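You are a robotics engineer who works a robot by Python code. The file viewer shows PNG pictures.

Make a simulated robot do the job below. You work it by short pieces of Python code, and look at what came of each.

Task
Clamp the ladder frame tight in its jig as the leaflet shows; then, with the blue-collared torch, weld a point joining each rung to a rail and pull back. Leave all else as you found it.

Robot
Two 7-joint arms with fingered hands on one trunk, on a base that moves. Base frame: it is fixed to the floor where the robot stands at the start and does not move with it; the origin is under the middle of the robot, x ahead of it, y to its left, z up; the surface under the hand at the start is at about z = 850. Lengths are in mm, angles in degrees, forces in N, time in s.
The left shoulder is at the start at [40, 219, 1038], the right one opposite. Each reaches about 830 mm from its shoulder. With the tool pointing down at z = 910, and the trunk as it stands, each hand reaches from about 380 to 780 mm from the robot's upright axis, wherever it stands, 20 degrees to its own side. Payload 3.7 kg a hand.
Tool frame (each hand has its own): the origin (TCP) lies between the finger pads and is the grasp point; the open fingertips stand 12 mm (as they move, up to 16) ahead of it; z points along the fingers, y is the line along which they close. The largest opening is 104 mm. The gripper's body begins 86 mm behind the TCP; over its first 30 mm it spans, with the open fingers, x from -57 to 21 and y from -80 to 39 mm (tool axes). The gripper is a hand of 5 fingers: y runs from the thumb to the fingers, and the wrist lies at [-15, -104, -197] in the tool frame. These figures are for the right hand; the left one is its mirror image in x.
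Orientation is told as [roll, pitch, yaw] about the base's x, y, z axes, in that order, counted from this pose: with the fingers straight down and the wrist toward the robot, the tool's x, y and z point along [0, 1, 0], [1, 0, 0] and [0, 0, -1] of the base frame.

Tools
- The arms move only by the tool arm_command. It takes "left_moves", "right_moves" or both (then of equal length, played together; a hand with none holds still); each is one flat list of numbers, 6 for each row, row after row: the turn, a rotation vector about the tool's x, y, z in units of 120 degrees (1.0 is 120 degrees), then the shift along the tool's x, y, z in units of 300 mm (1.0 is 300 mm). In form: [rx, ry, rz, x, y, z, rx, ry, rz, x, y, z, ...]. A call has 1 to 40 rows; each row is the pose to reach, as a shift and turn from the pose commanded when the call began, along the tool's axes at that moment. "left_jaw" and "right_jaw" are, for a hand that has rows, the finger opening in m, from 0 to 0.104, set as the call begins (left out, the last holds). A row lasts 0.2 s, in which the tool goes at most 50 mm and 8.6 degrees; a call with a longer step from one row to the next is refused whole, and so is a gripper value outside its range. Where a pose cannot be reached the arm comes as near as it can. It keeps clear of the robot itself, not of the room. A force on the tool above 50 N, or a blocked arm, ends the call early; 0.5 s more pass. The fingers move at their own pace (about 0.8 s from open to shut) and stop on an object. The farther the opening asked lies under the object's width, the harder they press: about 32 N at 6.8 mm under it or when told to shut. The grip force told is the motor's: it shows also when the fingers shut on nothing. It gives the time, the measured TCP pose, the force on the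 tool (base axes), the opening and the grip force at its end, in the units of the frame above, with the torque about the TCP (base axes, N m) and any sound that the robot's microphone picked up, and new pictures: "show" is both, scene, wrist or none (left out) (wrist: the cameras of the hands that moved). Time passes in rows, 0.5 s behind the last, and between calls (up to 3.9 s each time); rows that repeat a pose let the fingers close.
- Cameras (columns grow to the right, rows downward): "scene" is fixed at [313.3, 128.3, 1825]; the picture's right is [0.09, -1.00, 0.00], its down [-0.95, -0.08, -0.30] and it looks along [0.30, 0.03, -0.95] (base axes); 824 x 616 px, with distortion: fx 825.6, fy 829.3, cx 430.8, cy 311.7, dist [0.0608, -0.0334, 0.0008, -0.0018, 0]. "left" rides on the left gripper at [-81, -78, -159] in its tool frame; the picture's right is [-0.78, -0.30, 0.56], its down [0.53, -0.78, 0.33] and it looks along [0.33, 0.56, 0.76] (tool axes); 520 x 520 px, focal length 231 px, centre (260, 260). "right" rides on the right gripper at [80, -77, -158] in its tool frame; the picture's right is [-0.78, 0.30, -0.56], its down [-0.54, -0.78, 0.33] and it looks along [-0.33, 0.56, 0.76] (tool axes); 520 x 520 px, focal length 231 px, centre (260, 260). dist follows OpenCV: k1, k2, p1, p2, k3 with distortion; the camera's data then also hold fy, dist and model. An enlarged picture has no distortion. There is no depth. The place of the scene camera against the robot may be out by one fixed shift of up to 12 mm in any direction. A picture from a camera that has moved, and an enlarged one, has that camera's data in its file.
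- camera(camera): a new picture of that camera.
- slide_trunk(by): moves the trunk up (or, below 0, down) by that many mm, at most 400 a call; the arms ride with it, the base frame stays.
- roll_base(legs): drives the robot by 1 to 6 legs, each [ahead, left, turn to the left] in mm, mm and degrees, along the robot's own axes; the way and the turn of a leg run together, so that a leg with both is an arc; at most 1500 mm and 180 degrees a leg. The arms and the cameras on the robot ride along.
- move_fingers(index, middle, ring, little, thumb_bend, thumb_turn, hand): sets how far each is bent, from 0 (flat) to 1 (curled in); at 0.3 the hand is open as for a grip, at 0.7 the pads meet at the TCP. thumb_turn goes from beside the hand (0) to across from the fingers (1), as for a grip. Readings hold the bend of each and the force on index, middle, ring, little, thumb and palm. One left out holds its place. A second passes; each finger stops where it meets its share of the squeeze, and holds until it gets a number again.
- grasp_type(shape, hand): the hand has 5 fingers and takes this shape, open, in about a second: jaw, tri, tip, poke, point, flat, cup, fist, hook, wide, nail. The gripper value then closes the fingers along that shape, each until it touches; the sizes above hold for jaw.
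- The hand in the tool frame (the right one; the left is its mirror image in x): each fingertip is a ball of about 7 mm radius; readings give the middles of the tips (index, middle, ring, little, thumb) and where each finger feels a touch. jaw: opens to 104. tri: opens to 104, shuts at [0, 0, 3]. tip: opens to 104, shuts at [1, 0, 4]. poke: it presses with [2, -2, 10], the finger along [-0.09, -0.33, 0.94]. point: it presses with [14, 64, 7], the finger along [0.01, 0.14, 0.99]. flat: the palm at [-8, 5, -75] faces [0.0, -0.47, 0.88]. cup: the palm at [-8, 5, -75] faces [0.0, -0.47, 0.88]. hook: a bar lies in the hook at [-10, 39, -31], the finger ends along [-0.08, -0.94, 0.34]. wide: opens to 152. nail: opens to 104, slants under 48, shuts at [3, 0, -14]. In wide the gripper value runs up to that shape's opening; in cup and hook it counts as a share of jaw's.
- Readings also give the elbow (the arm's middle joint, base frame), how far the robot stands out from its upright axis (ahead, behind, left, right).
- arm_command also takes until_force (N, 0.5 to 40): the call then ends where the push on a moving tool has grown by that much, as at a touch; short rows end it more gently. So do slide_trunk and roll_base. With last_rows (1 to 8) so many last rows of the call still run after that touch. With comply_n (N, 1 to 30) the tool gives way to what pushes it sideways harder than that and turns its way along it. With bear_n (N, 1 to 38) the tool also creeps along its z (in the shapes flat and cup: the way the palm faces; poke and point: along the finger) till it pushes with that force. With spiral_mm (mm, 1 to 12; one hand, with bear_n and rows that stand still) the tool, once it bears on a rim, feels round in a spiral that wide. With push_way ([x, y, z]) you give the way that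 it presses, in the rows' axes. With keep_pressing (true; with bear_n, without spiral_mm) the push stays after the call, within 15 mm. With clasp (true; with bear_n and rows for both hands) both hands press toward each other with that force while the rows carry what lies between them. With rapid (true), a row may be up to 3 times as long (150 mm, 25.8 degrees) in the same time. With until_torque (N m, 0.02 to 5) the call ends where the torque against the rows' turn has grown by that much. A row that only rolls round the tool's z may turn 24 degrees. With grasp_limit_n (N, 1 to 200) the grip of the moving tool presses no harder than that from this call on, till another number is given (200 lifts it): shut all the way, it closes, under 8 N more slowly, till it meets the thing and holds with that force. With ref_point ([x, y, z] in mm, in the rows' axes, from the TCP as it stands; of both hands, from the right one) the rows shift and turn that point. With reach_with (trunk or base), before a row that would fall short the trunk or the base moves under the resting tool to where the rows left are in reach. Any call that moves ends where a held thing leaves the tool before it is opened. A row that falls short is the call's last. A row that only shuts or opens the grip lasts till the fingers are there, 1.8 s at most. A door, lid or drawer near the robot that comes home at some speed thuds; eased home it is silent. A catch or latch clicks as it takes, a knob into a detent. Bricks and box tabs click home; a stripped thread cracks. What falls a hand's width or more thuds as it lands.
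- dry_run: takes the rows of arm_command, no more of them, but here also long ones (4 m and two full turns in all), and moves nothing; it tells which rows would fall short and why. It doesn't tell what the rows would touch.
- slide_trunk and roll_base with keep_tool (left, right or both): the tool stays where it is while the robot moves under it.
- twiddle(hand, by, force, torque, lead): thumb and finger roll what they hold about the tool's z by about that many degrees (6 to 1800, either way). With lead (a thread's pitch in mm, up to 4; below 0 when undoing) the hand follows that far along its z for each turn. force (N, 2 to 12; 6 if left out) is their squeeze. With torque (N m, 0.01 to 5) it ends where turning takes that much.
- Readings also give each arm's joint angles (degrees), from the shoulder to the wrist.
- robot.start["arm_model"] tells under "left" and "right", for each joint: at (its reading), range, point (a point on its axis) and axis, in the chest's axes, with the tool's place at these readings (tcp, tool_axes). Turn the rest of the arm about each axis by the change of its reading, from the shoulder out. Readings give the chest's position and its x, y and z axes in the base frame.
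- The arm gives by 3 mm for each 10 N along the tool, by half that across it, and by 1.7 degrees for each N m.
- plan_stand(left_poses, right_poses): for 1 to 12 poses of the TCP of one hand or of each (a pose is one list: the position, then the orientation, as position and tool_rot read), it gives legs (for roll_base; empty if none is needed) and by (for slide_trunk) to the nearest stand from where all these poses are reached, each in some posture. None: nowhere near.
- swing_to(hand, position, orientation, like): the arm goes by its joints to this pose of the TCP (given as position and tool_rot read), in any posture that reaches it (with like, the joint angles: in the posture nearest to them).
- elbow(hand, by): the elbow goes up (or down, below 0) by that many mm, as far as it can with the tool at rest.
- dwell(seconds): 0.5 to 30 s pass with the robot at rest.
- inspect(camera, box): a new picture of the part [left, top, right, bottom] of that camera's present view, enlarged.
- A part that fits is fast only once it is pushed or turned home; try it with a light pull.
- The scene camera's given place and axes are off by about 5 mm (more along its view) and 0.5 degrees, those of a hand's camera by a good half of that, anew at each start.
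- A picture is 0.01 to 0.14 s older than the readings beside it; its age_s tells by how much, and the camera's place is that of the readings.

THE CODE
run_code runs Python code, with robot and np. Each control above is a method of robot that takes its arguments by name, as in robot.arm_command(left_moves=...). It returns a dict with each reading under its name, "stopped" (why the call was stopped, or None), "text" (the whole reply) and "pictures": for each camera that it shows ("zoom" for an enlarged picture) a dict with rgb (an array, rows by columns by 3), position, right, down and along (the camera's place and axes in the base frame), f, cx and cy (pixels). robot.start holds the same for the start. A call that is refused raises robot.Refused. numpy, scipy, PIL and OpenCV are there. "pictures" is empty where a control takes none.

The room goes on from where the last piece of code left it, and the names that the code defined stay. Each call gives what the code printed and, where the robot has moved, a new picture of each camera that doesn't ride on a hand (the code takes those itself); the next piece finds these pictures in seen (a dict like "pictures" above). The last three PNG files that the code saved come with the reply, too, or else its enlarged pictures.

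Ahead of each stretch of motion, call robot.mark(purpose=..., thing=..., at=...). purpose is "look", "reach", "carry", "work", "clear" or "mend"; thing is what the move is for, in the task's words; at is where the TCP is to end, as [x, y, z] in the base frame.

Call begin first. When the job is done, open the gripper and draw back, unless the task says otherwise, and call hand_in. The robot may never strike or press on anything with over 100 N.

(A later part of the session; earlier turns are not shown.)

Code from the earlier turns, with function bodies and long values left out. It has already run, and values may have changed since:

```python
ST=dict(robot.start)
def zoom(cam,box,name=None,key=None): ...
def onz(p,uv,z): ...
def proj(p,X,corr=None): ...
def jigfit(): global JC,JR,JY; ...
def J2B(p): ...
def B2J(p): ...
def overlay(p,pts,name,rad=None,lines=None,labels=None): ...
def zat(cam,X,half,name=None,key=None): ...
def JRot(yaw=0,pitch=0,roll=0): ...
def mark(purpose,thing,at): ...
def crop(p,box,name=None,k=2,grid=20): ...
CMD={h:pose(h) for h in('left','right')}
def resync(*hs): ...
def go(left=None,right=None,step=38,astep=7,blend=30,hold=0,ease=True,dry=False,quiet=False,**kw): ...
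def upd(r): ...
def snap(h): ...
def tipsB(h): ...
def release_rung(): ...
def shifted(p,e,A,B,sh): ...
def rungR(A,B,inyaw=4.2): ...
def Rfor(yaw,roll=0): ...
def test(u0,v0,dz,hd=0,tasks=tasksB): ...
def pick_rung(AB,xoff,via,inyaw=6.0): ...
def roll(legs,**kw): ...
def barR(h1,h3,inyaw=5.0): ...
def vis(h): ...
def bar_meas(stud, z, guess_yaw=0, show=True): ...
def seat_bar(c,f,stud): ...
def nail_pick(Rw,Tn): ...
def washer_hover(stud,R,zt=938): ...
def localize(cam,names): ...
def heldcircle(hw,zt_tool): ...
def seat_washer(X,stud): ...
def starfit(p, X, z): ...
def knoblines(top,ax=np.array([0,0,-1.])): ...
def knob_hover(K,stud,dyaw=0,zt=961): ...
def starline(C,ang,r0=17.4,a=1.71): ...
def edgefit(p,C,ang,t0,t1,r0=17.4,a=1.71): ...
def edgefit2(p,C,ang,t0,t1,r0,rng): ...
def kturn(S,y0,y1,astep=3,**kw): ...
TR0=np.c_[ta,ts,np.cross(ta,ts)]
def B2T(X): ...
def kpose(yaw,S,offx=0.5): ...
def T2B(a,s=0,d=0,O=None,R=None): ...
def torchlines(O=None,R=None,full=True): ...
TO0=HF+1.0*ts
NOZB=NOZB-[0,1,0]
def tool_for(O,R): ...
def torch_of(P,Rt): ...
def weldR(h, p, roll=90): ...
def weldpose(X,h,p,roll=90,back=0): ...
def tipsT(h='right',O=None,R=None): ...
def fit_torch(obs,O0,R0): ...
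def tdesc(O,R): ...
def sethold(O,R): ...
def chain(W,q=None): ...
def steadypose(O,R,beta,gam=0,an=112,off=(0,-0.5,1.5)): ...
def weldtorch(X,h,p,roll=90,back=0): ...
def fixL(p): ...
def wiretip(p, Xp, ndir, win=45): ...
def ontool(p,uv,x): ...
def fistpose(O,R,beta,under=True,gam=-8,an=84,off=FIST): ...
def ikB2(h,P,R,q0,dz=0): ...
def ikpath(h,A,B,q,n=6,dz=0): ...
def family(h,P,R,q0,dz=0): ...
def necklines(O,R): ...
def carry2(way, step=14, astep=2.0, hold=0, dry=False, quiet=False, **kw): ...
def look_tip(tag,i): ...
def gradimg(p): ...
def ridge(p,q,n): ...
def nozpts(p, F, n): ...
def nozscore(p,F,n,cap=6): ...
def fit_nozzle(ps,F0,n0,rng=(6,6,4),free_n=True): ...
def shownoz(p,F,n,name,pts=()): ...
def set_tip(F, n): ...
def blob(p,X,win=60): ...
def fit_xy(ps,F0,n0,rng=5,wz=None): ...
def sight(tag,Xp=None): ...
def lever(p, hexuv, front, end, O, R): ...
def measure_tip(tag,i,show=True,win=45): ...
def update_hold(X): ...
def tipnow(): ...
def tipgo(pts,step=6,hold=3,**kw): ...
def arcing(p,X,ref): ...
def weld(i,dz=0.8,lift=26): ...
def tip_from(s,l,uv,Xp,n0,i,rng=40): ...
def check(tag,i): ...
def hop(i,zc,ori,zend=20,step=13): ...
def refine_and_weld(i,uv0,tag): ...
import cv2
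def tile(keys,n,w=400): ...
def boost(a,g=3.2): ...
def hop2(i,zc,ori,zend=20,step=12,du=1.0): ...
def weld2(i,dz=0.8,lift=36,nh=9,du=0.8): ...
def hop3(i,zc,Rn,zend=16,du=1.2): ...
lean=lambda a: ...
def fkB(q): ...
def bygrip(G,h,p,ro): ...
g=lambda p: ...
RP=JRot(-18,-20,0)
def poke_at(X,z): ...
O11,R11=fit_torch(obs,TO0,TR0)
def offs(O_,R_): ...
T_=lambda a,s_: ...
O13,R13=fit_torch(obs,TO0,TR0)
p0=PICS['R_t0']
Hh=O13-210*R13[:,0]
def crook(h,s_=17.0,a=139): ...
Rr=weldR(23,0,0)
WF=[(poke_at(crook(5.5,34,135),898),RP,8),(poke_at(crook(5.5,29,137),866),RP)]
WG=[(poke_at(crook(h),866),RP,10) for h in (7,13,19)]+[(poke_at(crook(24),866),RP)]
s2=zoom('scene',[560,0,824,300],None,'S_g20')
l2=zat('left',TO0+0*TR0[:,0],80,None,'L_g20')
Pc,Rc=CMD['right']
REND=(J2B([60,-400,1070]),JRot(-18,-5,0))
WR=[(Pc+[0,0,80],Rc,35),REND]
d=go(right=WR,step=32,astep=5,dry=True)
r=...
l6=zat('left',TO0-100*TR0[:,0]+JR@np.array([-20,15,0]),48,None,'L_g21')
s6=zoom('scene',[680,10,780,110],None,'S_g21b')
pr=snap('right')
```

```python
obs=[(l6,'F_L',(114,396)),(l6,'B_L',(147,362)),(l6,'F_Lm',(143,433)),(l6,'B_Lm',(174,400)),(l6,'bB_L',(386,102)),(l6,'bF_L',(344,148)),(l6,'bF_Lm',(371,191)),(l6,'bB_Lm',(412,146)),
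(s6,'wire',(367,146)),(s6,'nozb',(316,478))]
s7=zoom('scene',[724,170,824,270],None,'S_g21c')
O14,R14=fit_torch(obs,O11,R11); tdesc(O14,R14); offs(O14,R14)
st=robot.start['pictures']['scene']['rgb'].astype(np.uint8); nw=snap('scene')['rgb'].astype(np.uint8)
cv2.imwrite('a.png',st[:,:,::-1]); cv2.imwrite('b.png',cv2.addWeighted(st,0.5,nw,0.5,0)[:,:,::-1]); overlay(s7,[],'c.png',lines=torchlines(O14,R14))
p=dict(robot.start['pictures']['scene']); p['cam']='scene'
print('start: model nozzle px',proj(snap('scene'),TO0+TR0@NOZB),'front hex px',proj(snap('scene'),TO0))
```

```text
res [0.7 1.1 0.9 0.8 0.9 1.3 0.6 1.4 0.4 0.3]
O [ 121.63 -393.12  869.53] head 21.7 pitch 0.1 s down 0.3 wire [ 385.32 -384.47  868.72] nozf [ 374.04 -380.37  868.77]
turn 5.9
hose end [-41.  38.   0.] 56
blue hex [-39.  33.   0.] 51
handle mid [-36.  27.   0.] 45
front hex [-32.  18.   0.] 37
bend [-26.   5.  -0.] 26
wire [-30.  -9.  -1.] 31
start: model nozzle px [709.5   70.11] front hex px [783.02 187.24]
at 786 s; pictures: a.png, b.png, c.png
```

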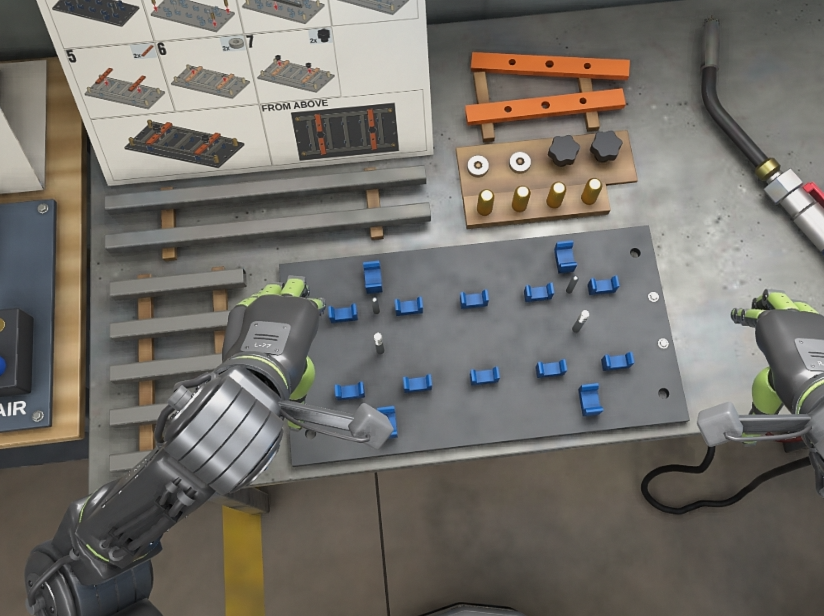

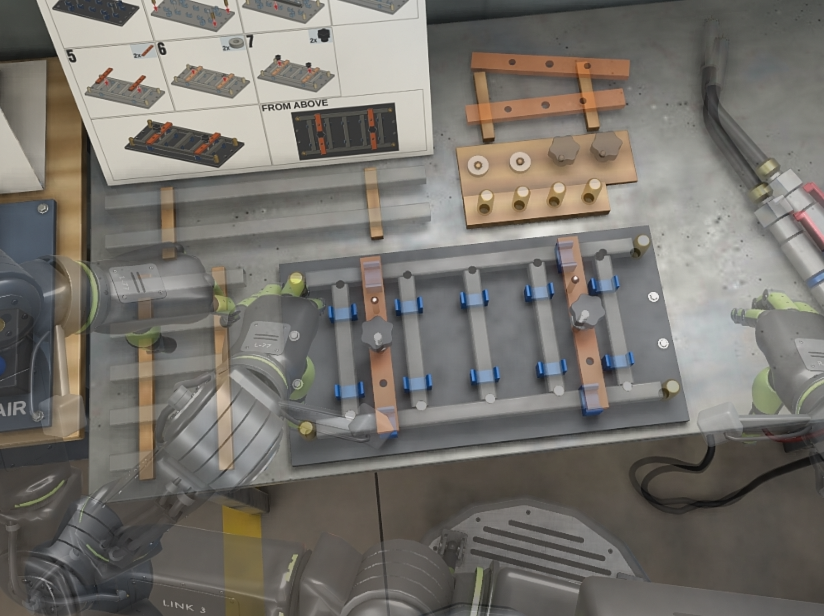

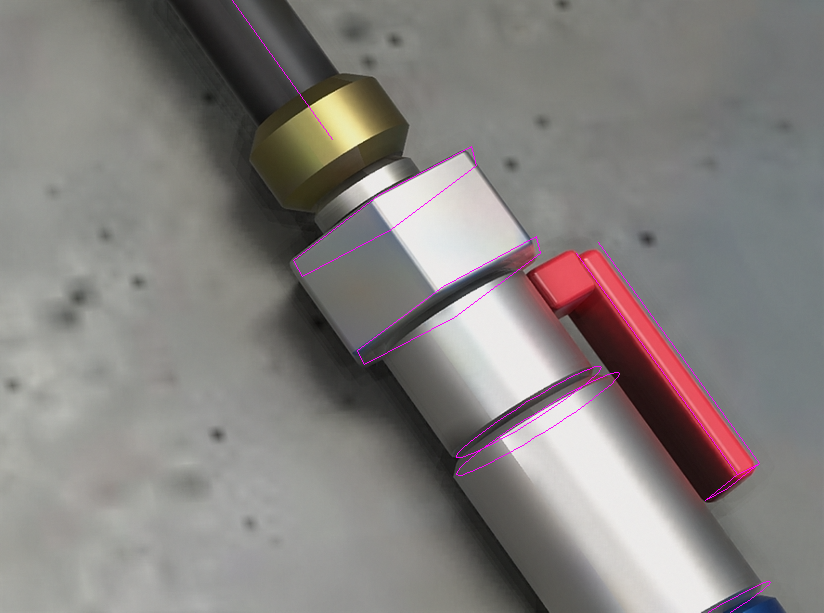

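```python
pr2=zoom('right',[180,410,290,520],None,'R_hose3'); crop(pr2,[0,0,520,520],'a.png',2)
pl2=zoom('left',[285,0,385,100],None,'L_hose3'); crop(pl2,[0,0,520,520],'b.png',2)
for px in ((193,285),(198,300),(199,320),(198,340),(197,368),(196,380)): print('orig',px,B2J(onz(p0,px,862)))
```

```text
orig (193, 285) [ -29.4  -508.41  862.  ]
orig (198, 300) [ -51.5  -517.83  862.  ]
orig (199, 320) [ -79.9  -522.07  862.  ]
orig (198, 340) [-106.34 -523.41  862.  ]
orig (197, 368) [-140.09 -525.61  862.  ]
orig (196, 380) [-153.51 -525.8   862.  ]
at 786 s; pictures: a.png, b.png
```

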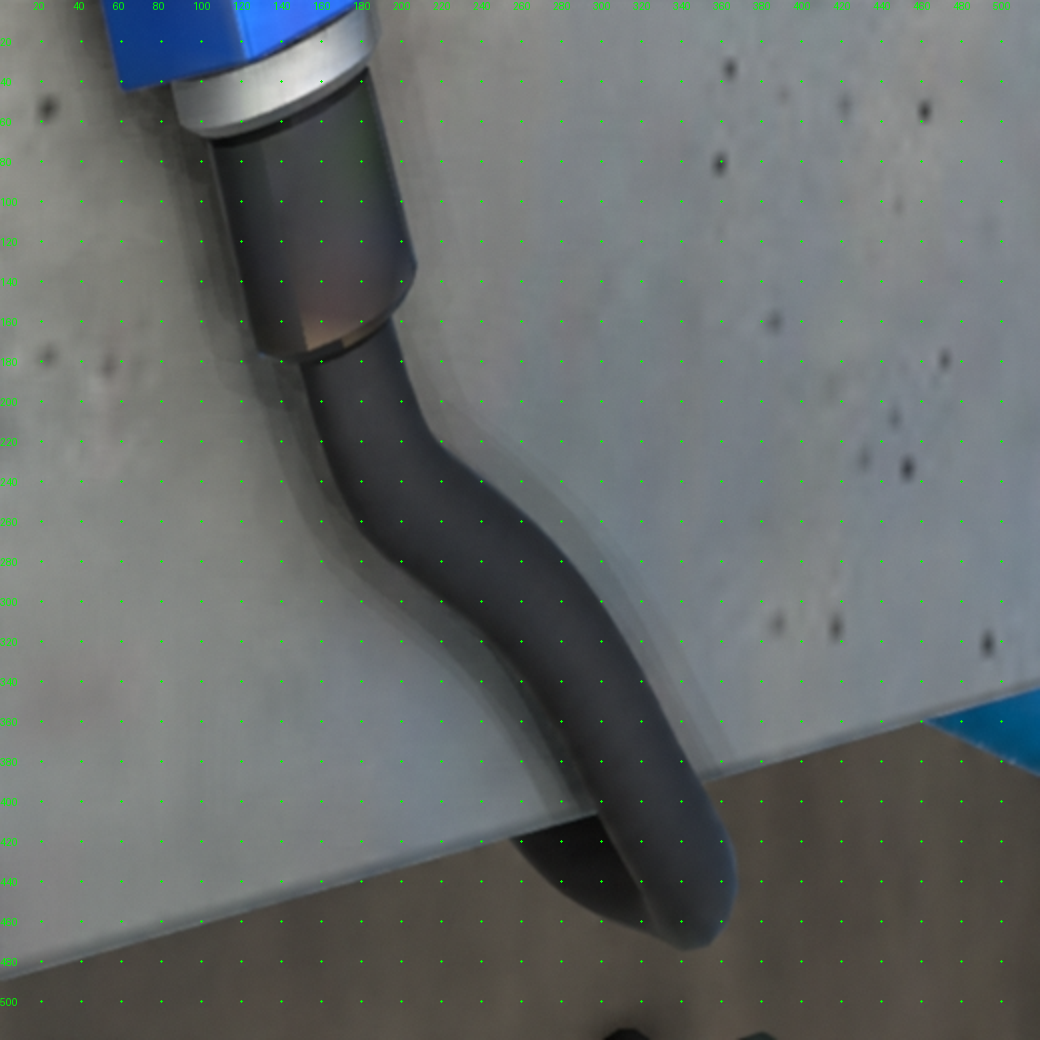

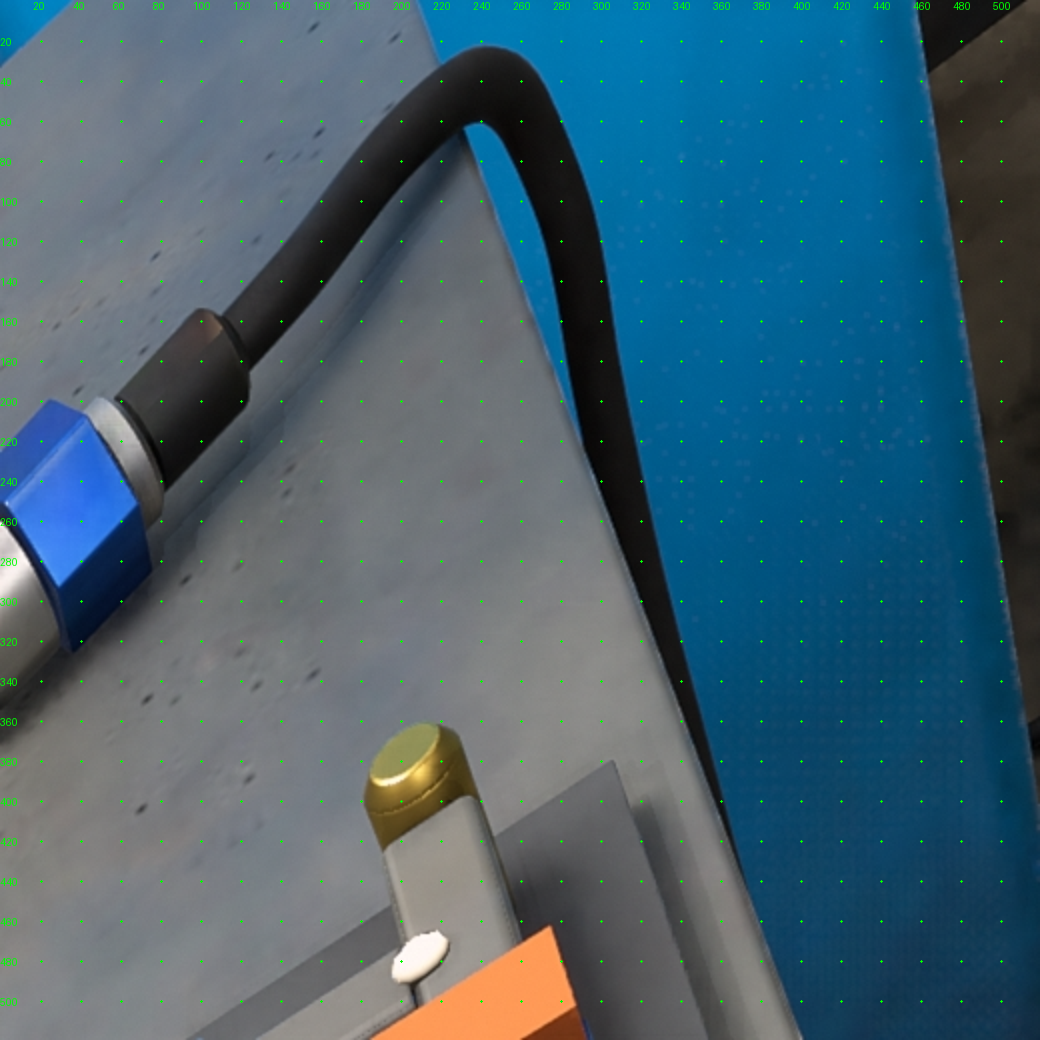

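```python
cross=onz(pr2,(326,398),858); print('crossing',B2J(cross)); He=O14-210*R14[:,0]; rad=np.linalg.norm((He-cross)[:2]); print('hose end',B2J(He),'radius',rad)
Ht=TO0-210*TR0[:,0]; dirv=(Ht-cross); dirv[2]=0; dirv/=np.linalg.norm(dirv); Hn=cross+dirv*(rad-3); Hn[2]=869.5; Hn=Hn+JR@np.array([0,2,0]); print('new hose end',B2J(Hn))
Rn=weldR(27,0,0); offs(Hn+210*Rn[:,0],Rn)
T_=lambda a,s_: O14+R14@np.array([a,s_,0.])
E1=Hn+Rn@np.array([18,-19.0,0]); E0=T_(-192,-19.5); print(B2J(E0),B2J(E1))
resync('right')
WH=[(poke_at(T_(-193,-40),915),RP,25),(poke_at(T_(-193,-38),882),RP,6),(poke_at(T_(-192.5,-29),865),RP)]
WI=[(poke_at(E0,865),RP,3),(poke_at(E1,865),RP)]
d=go(right=WH+WI,step=30,dry=True)
if 'every row is in reach' in d['text']:
    mark('mend','blue-collared torch',WI[-1][0])
    r=go(right=WH,step=30,hold=0,quiet=True); print(r['stopped'],r['right_force'],r['right_finger forces'],B2J(r['right_position']))
    if not r['stopped'] and np.linalg.norm(r['right_force'])<2.5:
        r=go(right=WI,step=6,hold=2); print(r.get('heard'),ST['right_touch'],JR.T@np.array(r.get('right_mean force')))
s2=zoom('scene',[560,0,824,300],None,'S_g22'); overlay(s2,[],'a.png',lines=torchlines(TO0,TR0))
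l2=zat('left',TO0+0*TR0[:,0],80,None,'L_g22'); overlay(l2,[],'c.png',lines=torchlines(TO0,TR0))
```

```text
crossing [-136.35 -528.99  858.  ]
hose end [ -73.47 -470.81  869.85] radius 85.66589455622857
new hose end [ -55.18 -511.36  869.5 ]
turn 0.7
hose end [-23.  -2.   0.] 23
blue hex [-23.  -3.   0.] 23
handle mid [-22.  -4.   0.] 23
front hex [-22.  -5.   0.] 22
bend [-21.  -6.   0.] 22
wire [-21.  -8.   0.] 23
[ -63.96 -446.04  869.91] [ -47.77 -486.26  869.5 ]
13 rows; right hand would fall short: row 9 (row 9: joint 4 at its end (1 is at the shoulder); short by 19.0 mm and 0.0 degrees; another posture of the arm reaches the last pose; with reach_with the robot looks for a place from which the rows are in reach)
right fingertips at the last pose, as now bent (base frame): [[624.0, -398.0, 865.0], [604.0, -407.0, 911.0], [596.0, -422.0, 917.0], [590.0, -434.0, 923.0], [608.0, -393.0, 905.0]]
at 786 s; pictures: scene, a.png, c.png
```

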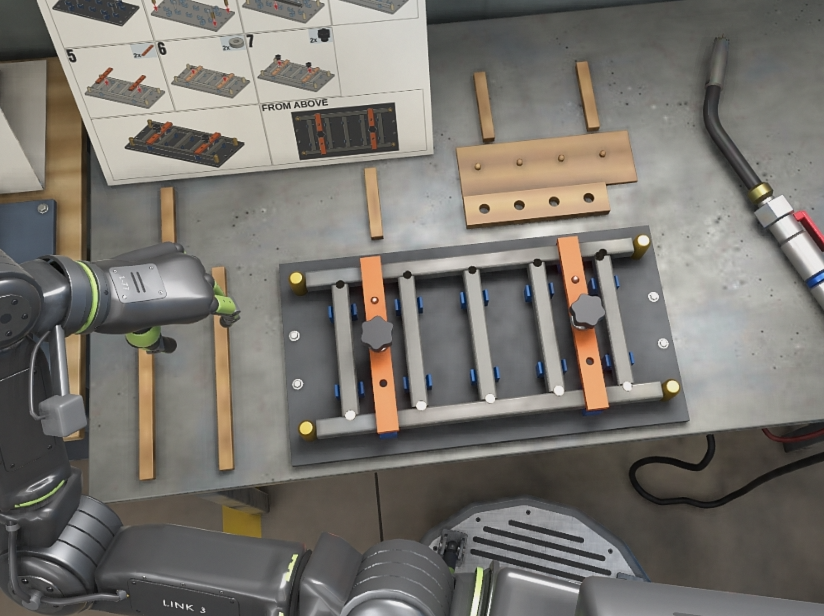

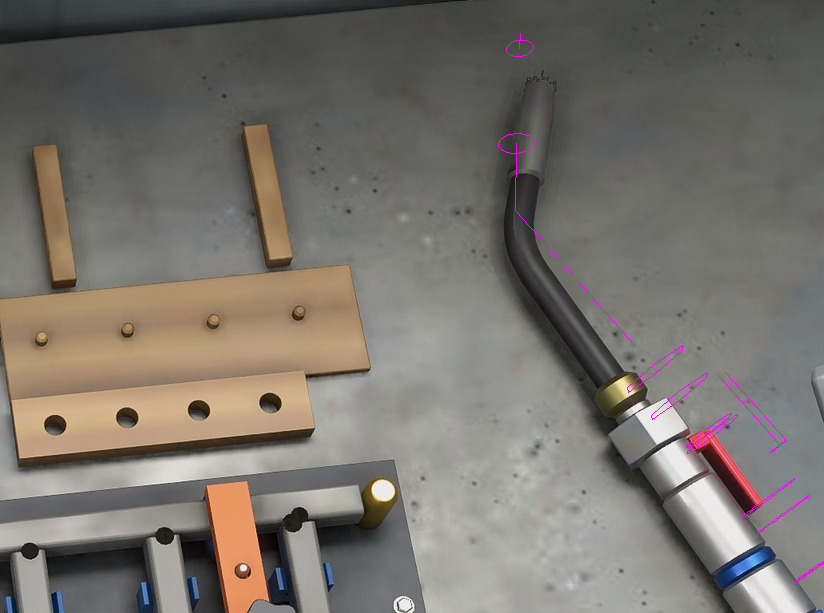

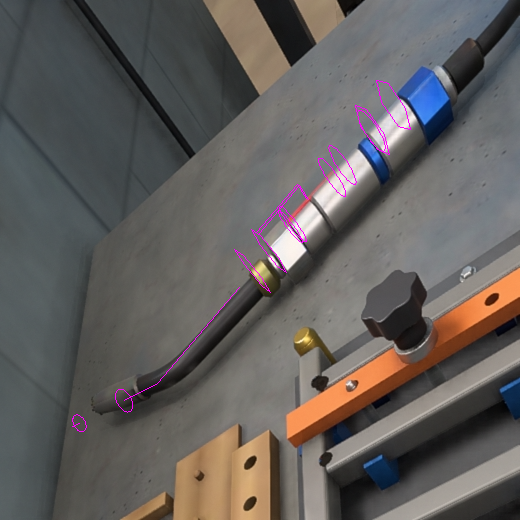

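```python
RP=JRot(-18,-5,0)
WH=[(poke_at(T_(-192,-40),915),RP,25),(poke_at(T_(-192,-38),882),RP,6),(poke_at(T_(-192.5,-29),865),RP)]
WI=[(poke_at(T_(-194,-19.5),865),RP,3),(poke_at(Hn+Rn@np.array([16,-19.0,0]),865),RP)]
d=go(right=WH+WI,step=30,dry=True)
if 'every row is in reach' in d['text']:
    mark('mend','blue-collared torch',WI[-1][0])
    r=go(right=WH,step=30,hold=0,quiet=True); print(r['stopped'],r['right_force'],r['right_finger forces'],B2J(r['right_position']))
    if not r['stopped'] and np.linalg.norm(r['right_force'])<2.5:
        r=go(right=WI,step=6,hold=2); print(r.get('heard'),ST['right_touch'],JR.T@np.array(r.get('right_mean force')))
s2=zoom('scene',[560,0,824,300],None,'S_g22'); overlay(s2,[],'a.png',lines=torchlines(TO0,TR0))
l2=zat('left',TO0+0*TR0[:,0],80,None,'L_g22'); overlay(l2,[],'c.png',lines=torchlines(TO0,TR0))
```

```text
13 rows; every row is in reach
right fingertips at the last pose, as now bent (base frame): [[623.0, -399.0, 867.0], [615.0, -410.0, 917.0], [609.0, -425.0, 924.0], [605.0, -437.0, 931.0], [617.0, -395.0, 911.0]]
None [0.5, 0.6, 1.0] [0.0, 0.0, 0.0, 0.0, 0.0, 0.1] [ -74.63 -437.2   869.3 ]
t 791.5 stopped: None
  right J [ -59.14 -486.63  870.4 ] rot [ -0.1   -4.9  -18.03] F [-2.35  2.94  0.  ] T [-0.03 -0.    0.03] gap 0.1 grip 0.1 ff [3.2, 0.1, 0.1, 0.0, 0.0, 0.0] q [ 123.   71. -120.  126. -117.   60. -119.]
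  > right joints allow a turn about the tool's z of: [320.0, -30.0]
None [[-2.9, 7.8, 1.7], None, None, None, None] [-2.27  2.52 -0.16]
at 792 s; pictures: scene, a.png, c.png
```

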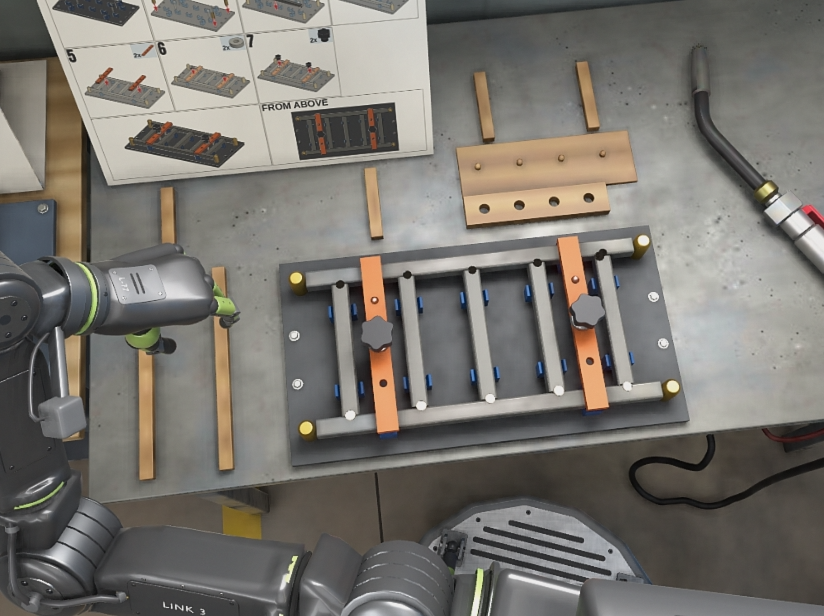

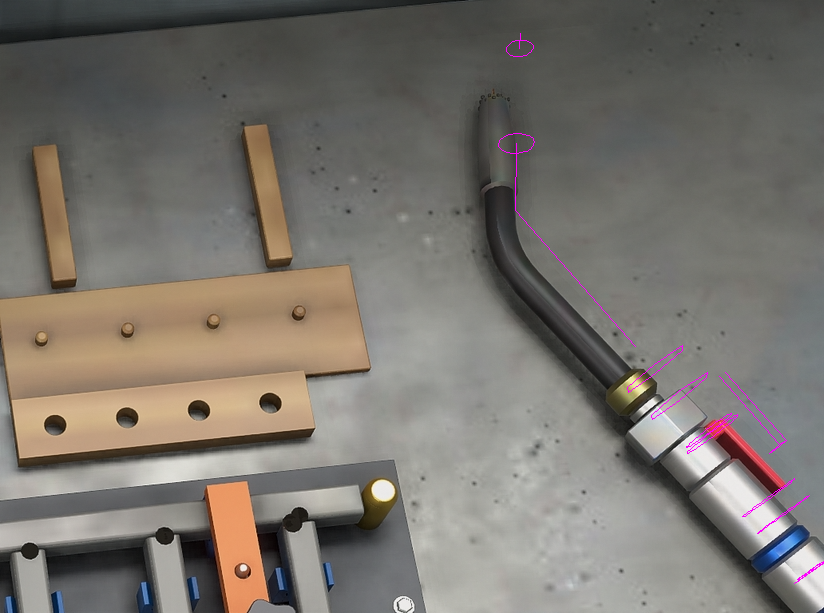

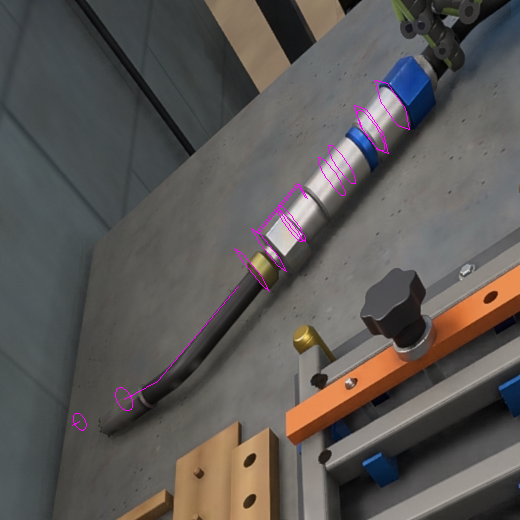

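```python
resync('right'); Pc,Rc=CMD['right']; back=JR@np.array([-8,13,0.])
mark('clear','blue-collared torch',Pc+back)
r=go(right=[(Pc+back,Rc)],step=3,hold=2); print(r.get('heard'),ST['right_touch'],JR.T@np.array(r.get('right_mean force')))
s2=zoom('scene',[560,0,824,300],None,'S_g23'); overlay(s2,[],'a.png',lines=torchlines(TO0,TR0))
l2=zat('left',TO0+0*TR0[:,0],80,None,'L_g23'); overlay(l2,[],'c.png',lines=torchlines(TO0,TR0))
```

```text
t 793.9 stopped: None
  right J [ -64.7  -474.63  870.6 ] rot [  0.    -5.   -18.03] F [-0.75 -0.15 -0.7 ] T [-0.04  0.01  0.03] gap 0.1 grip 0.0 ff [0.0, 0.1, 0.1, 0.1, 0.0, 0.0] q [ 123.   71. -120.  128. -118.   62. -116.]
  > right joints allow a turn about the tool's z of: [310.0, -30.0]
None [None, None, None, None, None] [0.44 0.13 0.09]
at 794 s; pictures: scene, a.png, c.png
```

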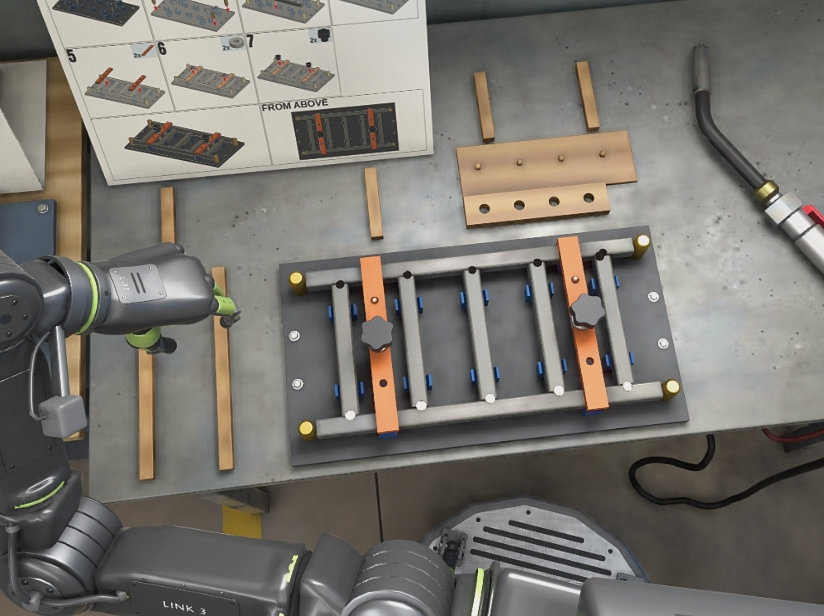

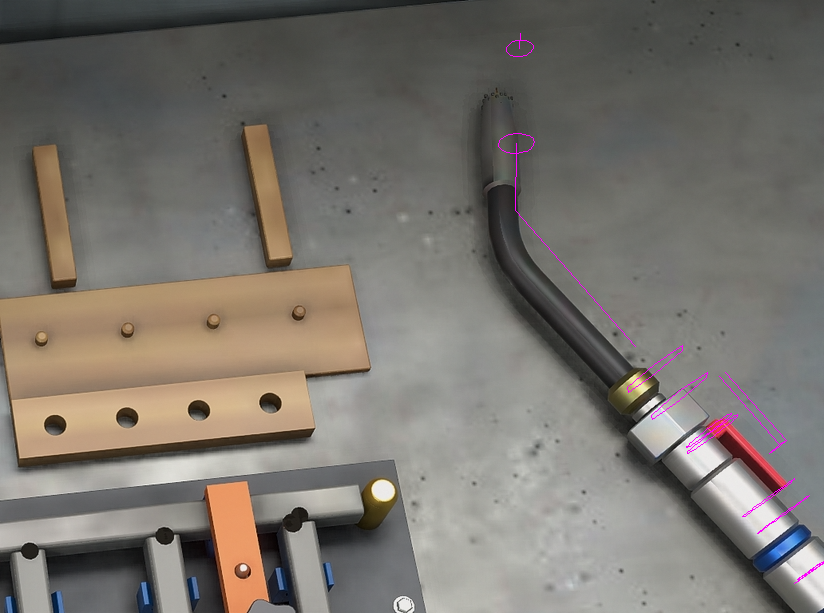

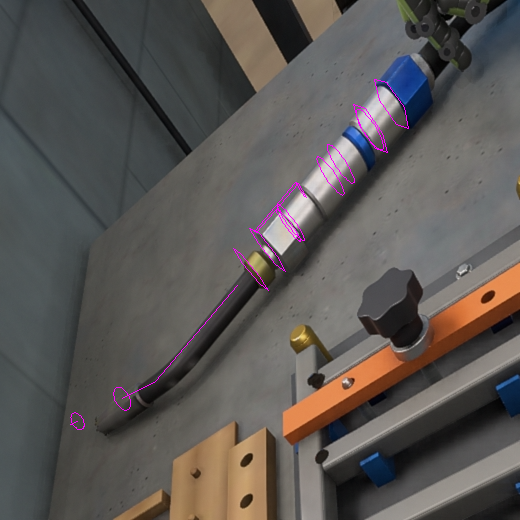

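```python
resync('right'); Pc,Rc=CMD['right']
REND=(J2B([20,-420,1070]),JRot(-18,-5,0))
WR=[(Pc+[0,0,90],Rc,35),REND]; d=go(right=WR,step=34,dry=True)
if 'every row is in reach' in d['text']:
    mark('clear','blue-collared torch',REND[0])
    r=go(right=WR,step=34); print(r.get('heard'))
    r=upd(robot.grasp_type(shape='jaw',hand='right')); r=upd(robot.grasp_type(shape='jaw',hand='left')); print(r['right_finger_gap'],r['left_finger_gap'],r['left_force'],r['right_force'])
s6=zoom('scene',[660,20,760,120],None,'S_g24b'); crop(s6,[0,0,s6['rgb'].shape[1],s6['rgb'].shape[0]],'b.png',1)
s7=zoom('scene',[724,170,824,270],None,'S_g24c'); crop(s7,[0,0,s7['rgb'].shape[1],s7['rgb'].shape[0]],'c.png',1)
sj=zoom('scene',[270,200,700,480],'a.png','S_final')
```

```text
9 rows; every row is in reach
right fingertips at the last pose, as now bent (base frame): [[685.0, -317.0, 1066.0], [677.0, -327.0, 1116.0], [670.0, -342.0, 1123.0], [666.0, -354.0, 1130.0], [679.0, -312.0, 1110.0]]
t 796.0 stopped: None
  right J [  20.17 -418.23 1069.2 ] rot [ -0.2   -4.9  -17.93] F [-0.54  0.83 -0.2 ] T [-0.04  0.03 -0.04] gap 0.1 grip 0.0 ff [0.0, 0.0, 0.0, 0.0, 0.0, 0.0] q [ 136.   44. -107.  100.  -88.   74. -127.]
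  > right joints allow a turn about the tool's z of: [120.0, -30.0]
None
96.9 96.8 [0.2, 0.2, -0.4] [0.2, -0.2, -0.2]
at 799 s; pictures: scene, b.png, c.png, a.png
```

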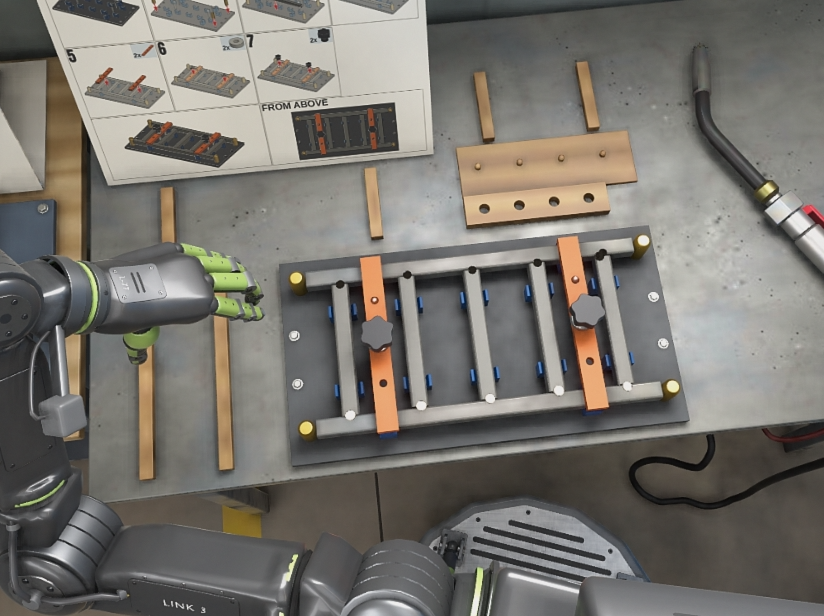

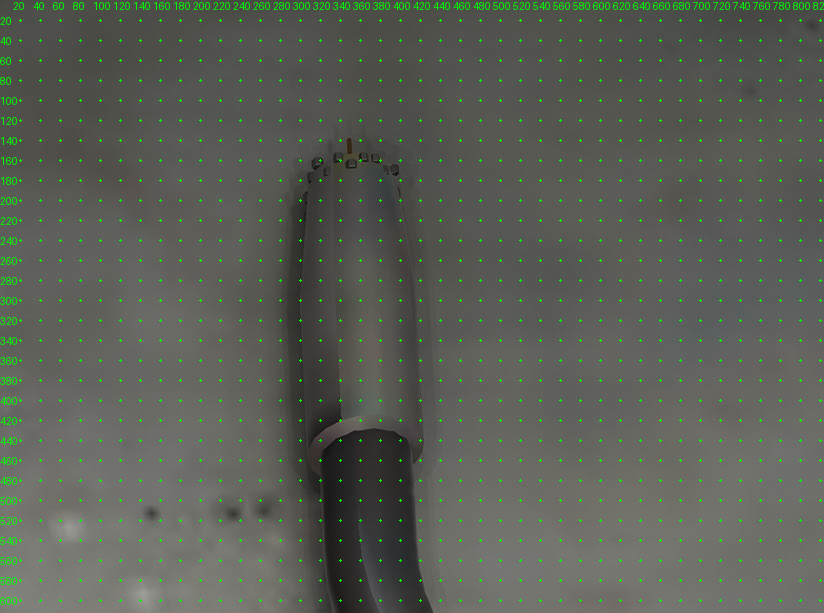

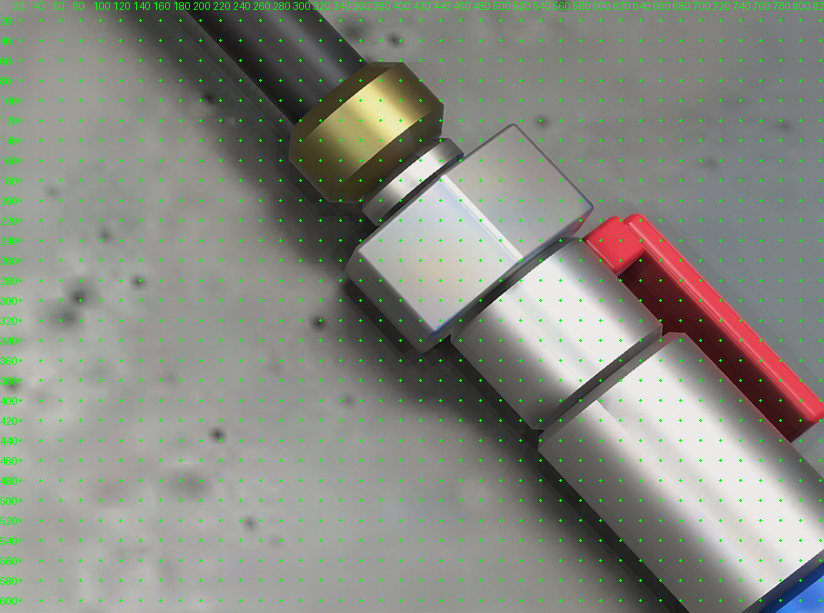

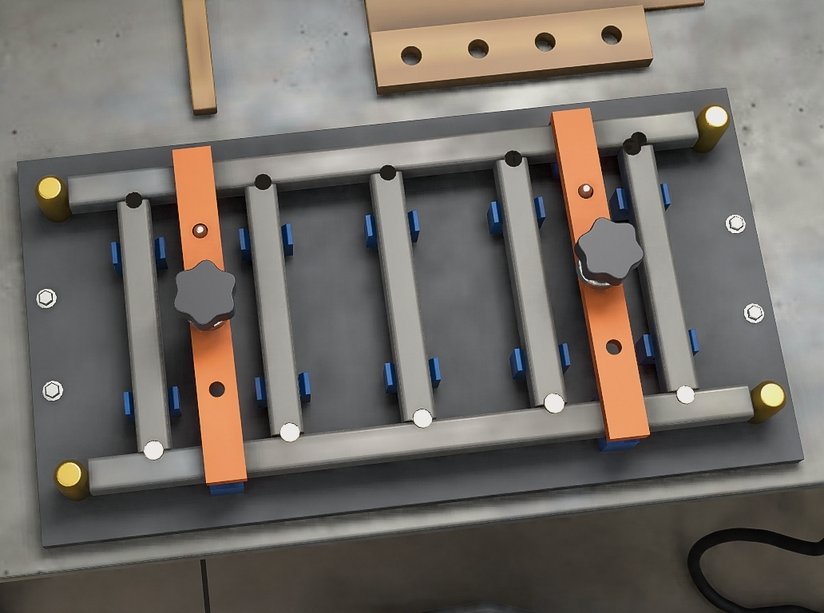

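```python
obs=[(s6,'wire',(349,138)),(s6,'nozb',(366,455)),(s7,'F_Lm',(356,251)),(s7,'B_Lm',(433,337)),(s7,'F_L',(442,175)),(s7,'B_L',(521,259)),(s7,'F_R',(513,123)),(s7,'B_R',(593,207))]
O15,R15=fit_torch(obs,TO0,TR0); tdesc(O15,R15); offs(O15,R15)
pr=snap('right'); overlay(pr,[],'a.png',lines=torchlines(O15,R15))
sb=zoom('scene',[560,0,824,430],'b.png','S_final2')
sc=zoom('scene',[60,150,460,500],'c.png','S_final3')
print(ST['left_position'],ST['right_position'])
```

```text
res [0.3 0.4 0.3 0.7 0.5 0.3 0.6 0.3]
O [ 124.03 -403.91  870.42] head 30.1 pitch 0.0 s down 8.2 wire [ 383.18 -356.19  857.41] nozf [ 371.47 -353.85  858.56]
turn 8.6
hose end [-25.  -0.   1.] 25
blue hex [-27.   2.   1.] 27
handle mid [-28.   4.   1.] 28
front hex [-30.   8.   1.] 31
bend [-33.  13.   1.] 35
wire [-32.  19. -12.] 39
[509.3, 369.7, 1050.1] [685.1, -319.2, 1069.6]
at 802 s; pictures: a.png, b.png, c.png
```

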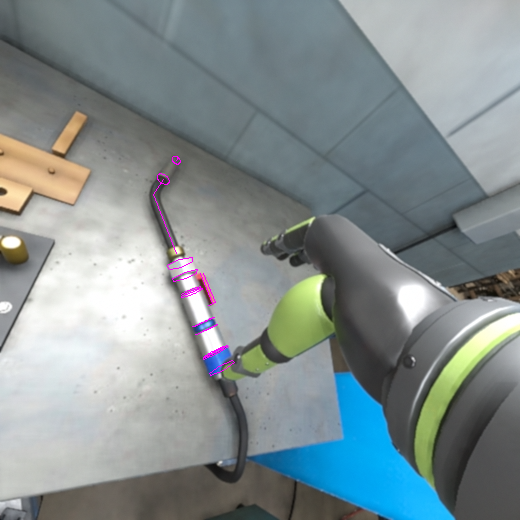

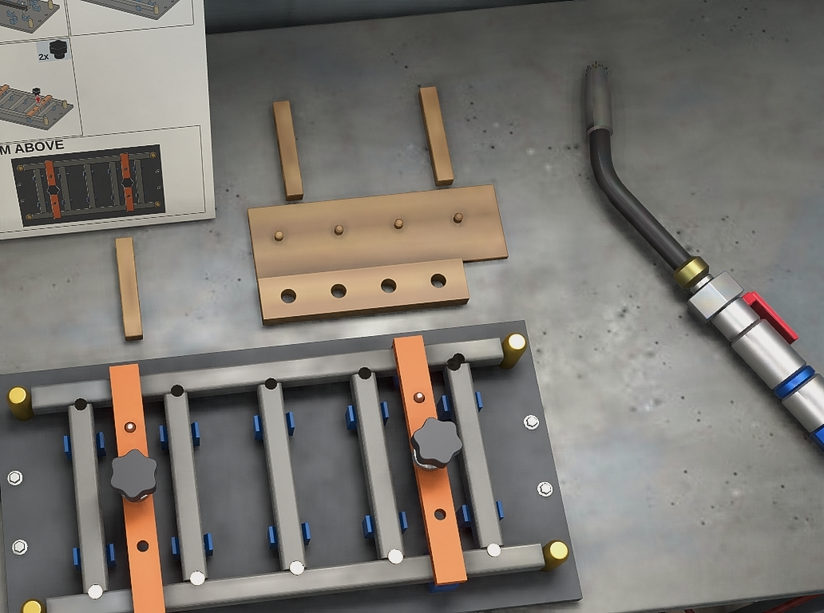

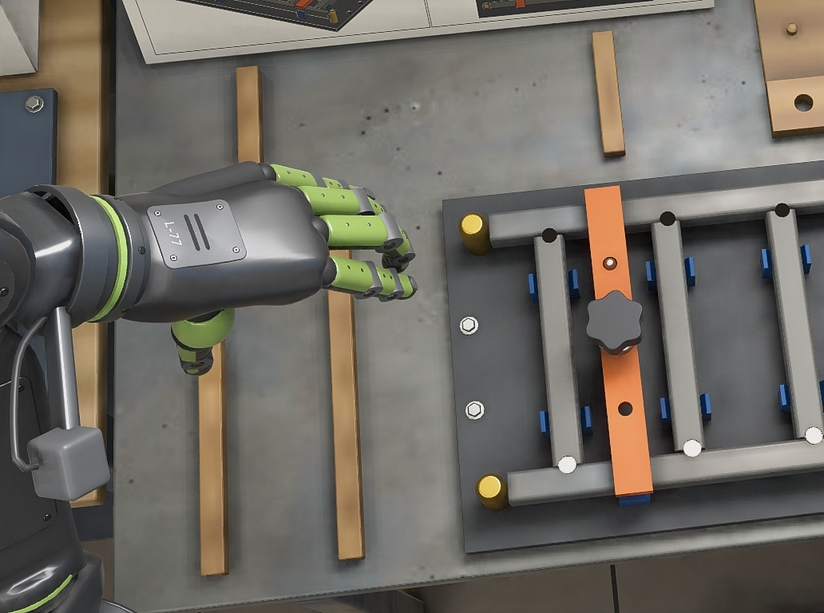

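Request:
hand_in()

```text
Handed in.
```

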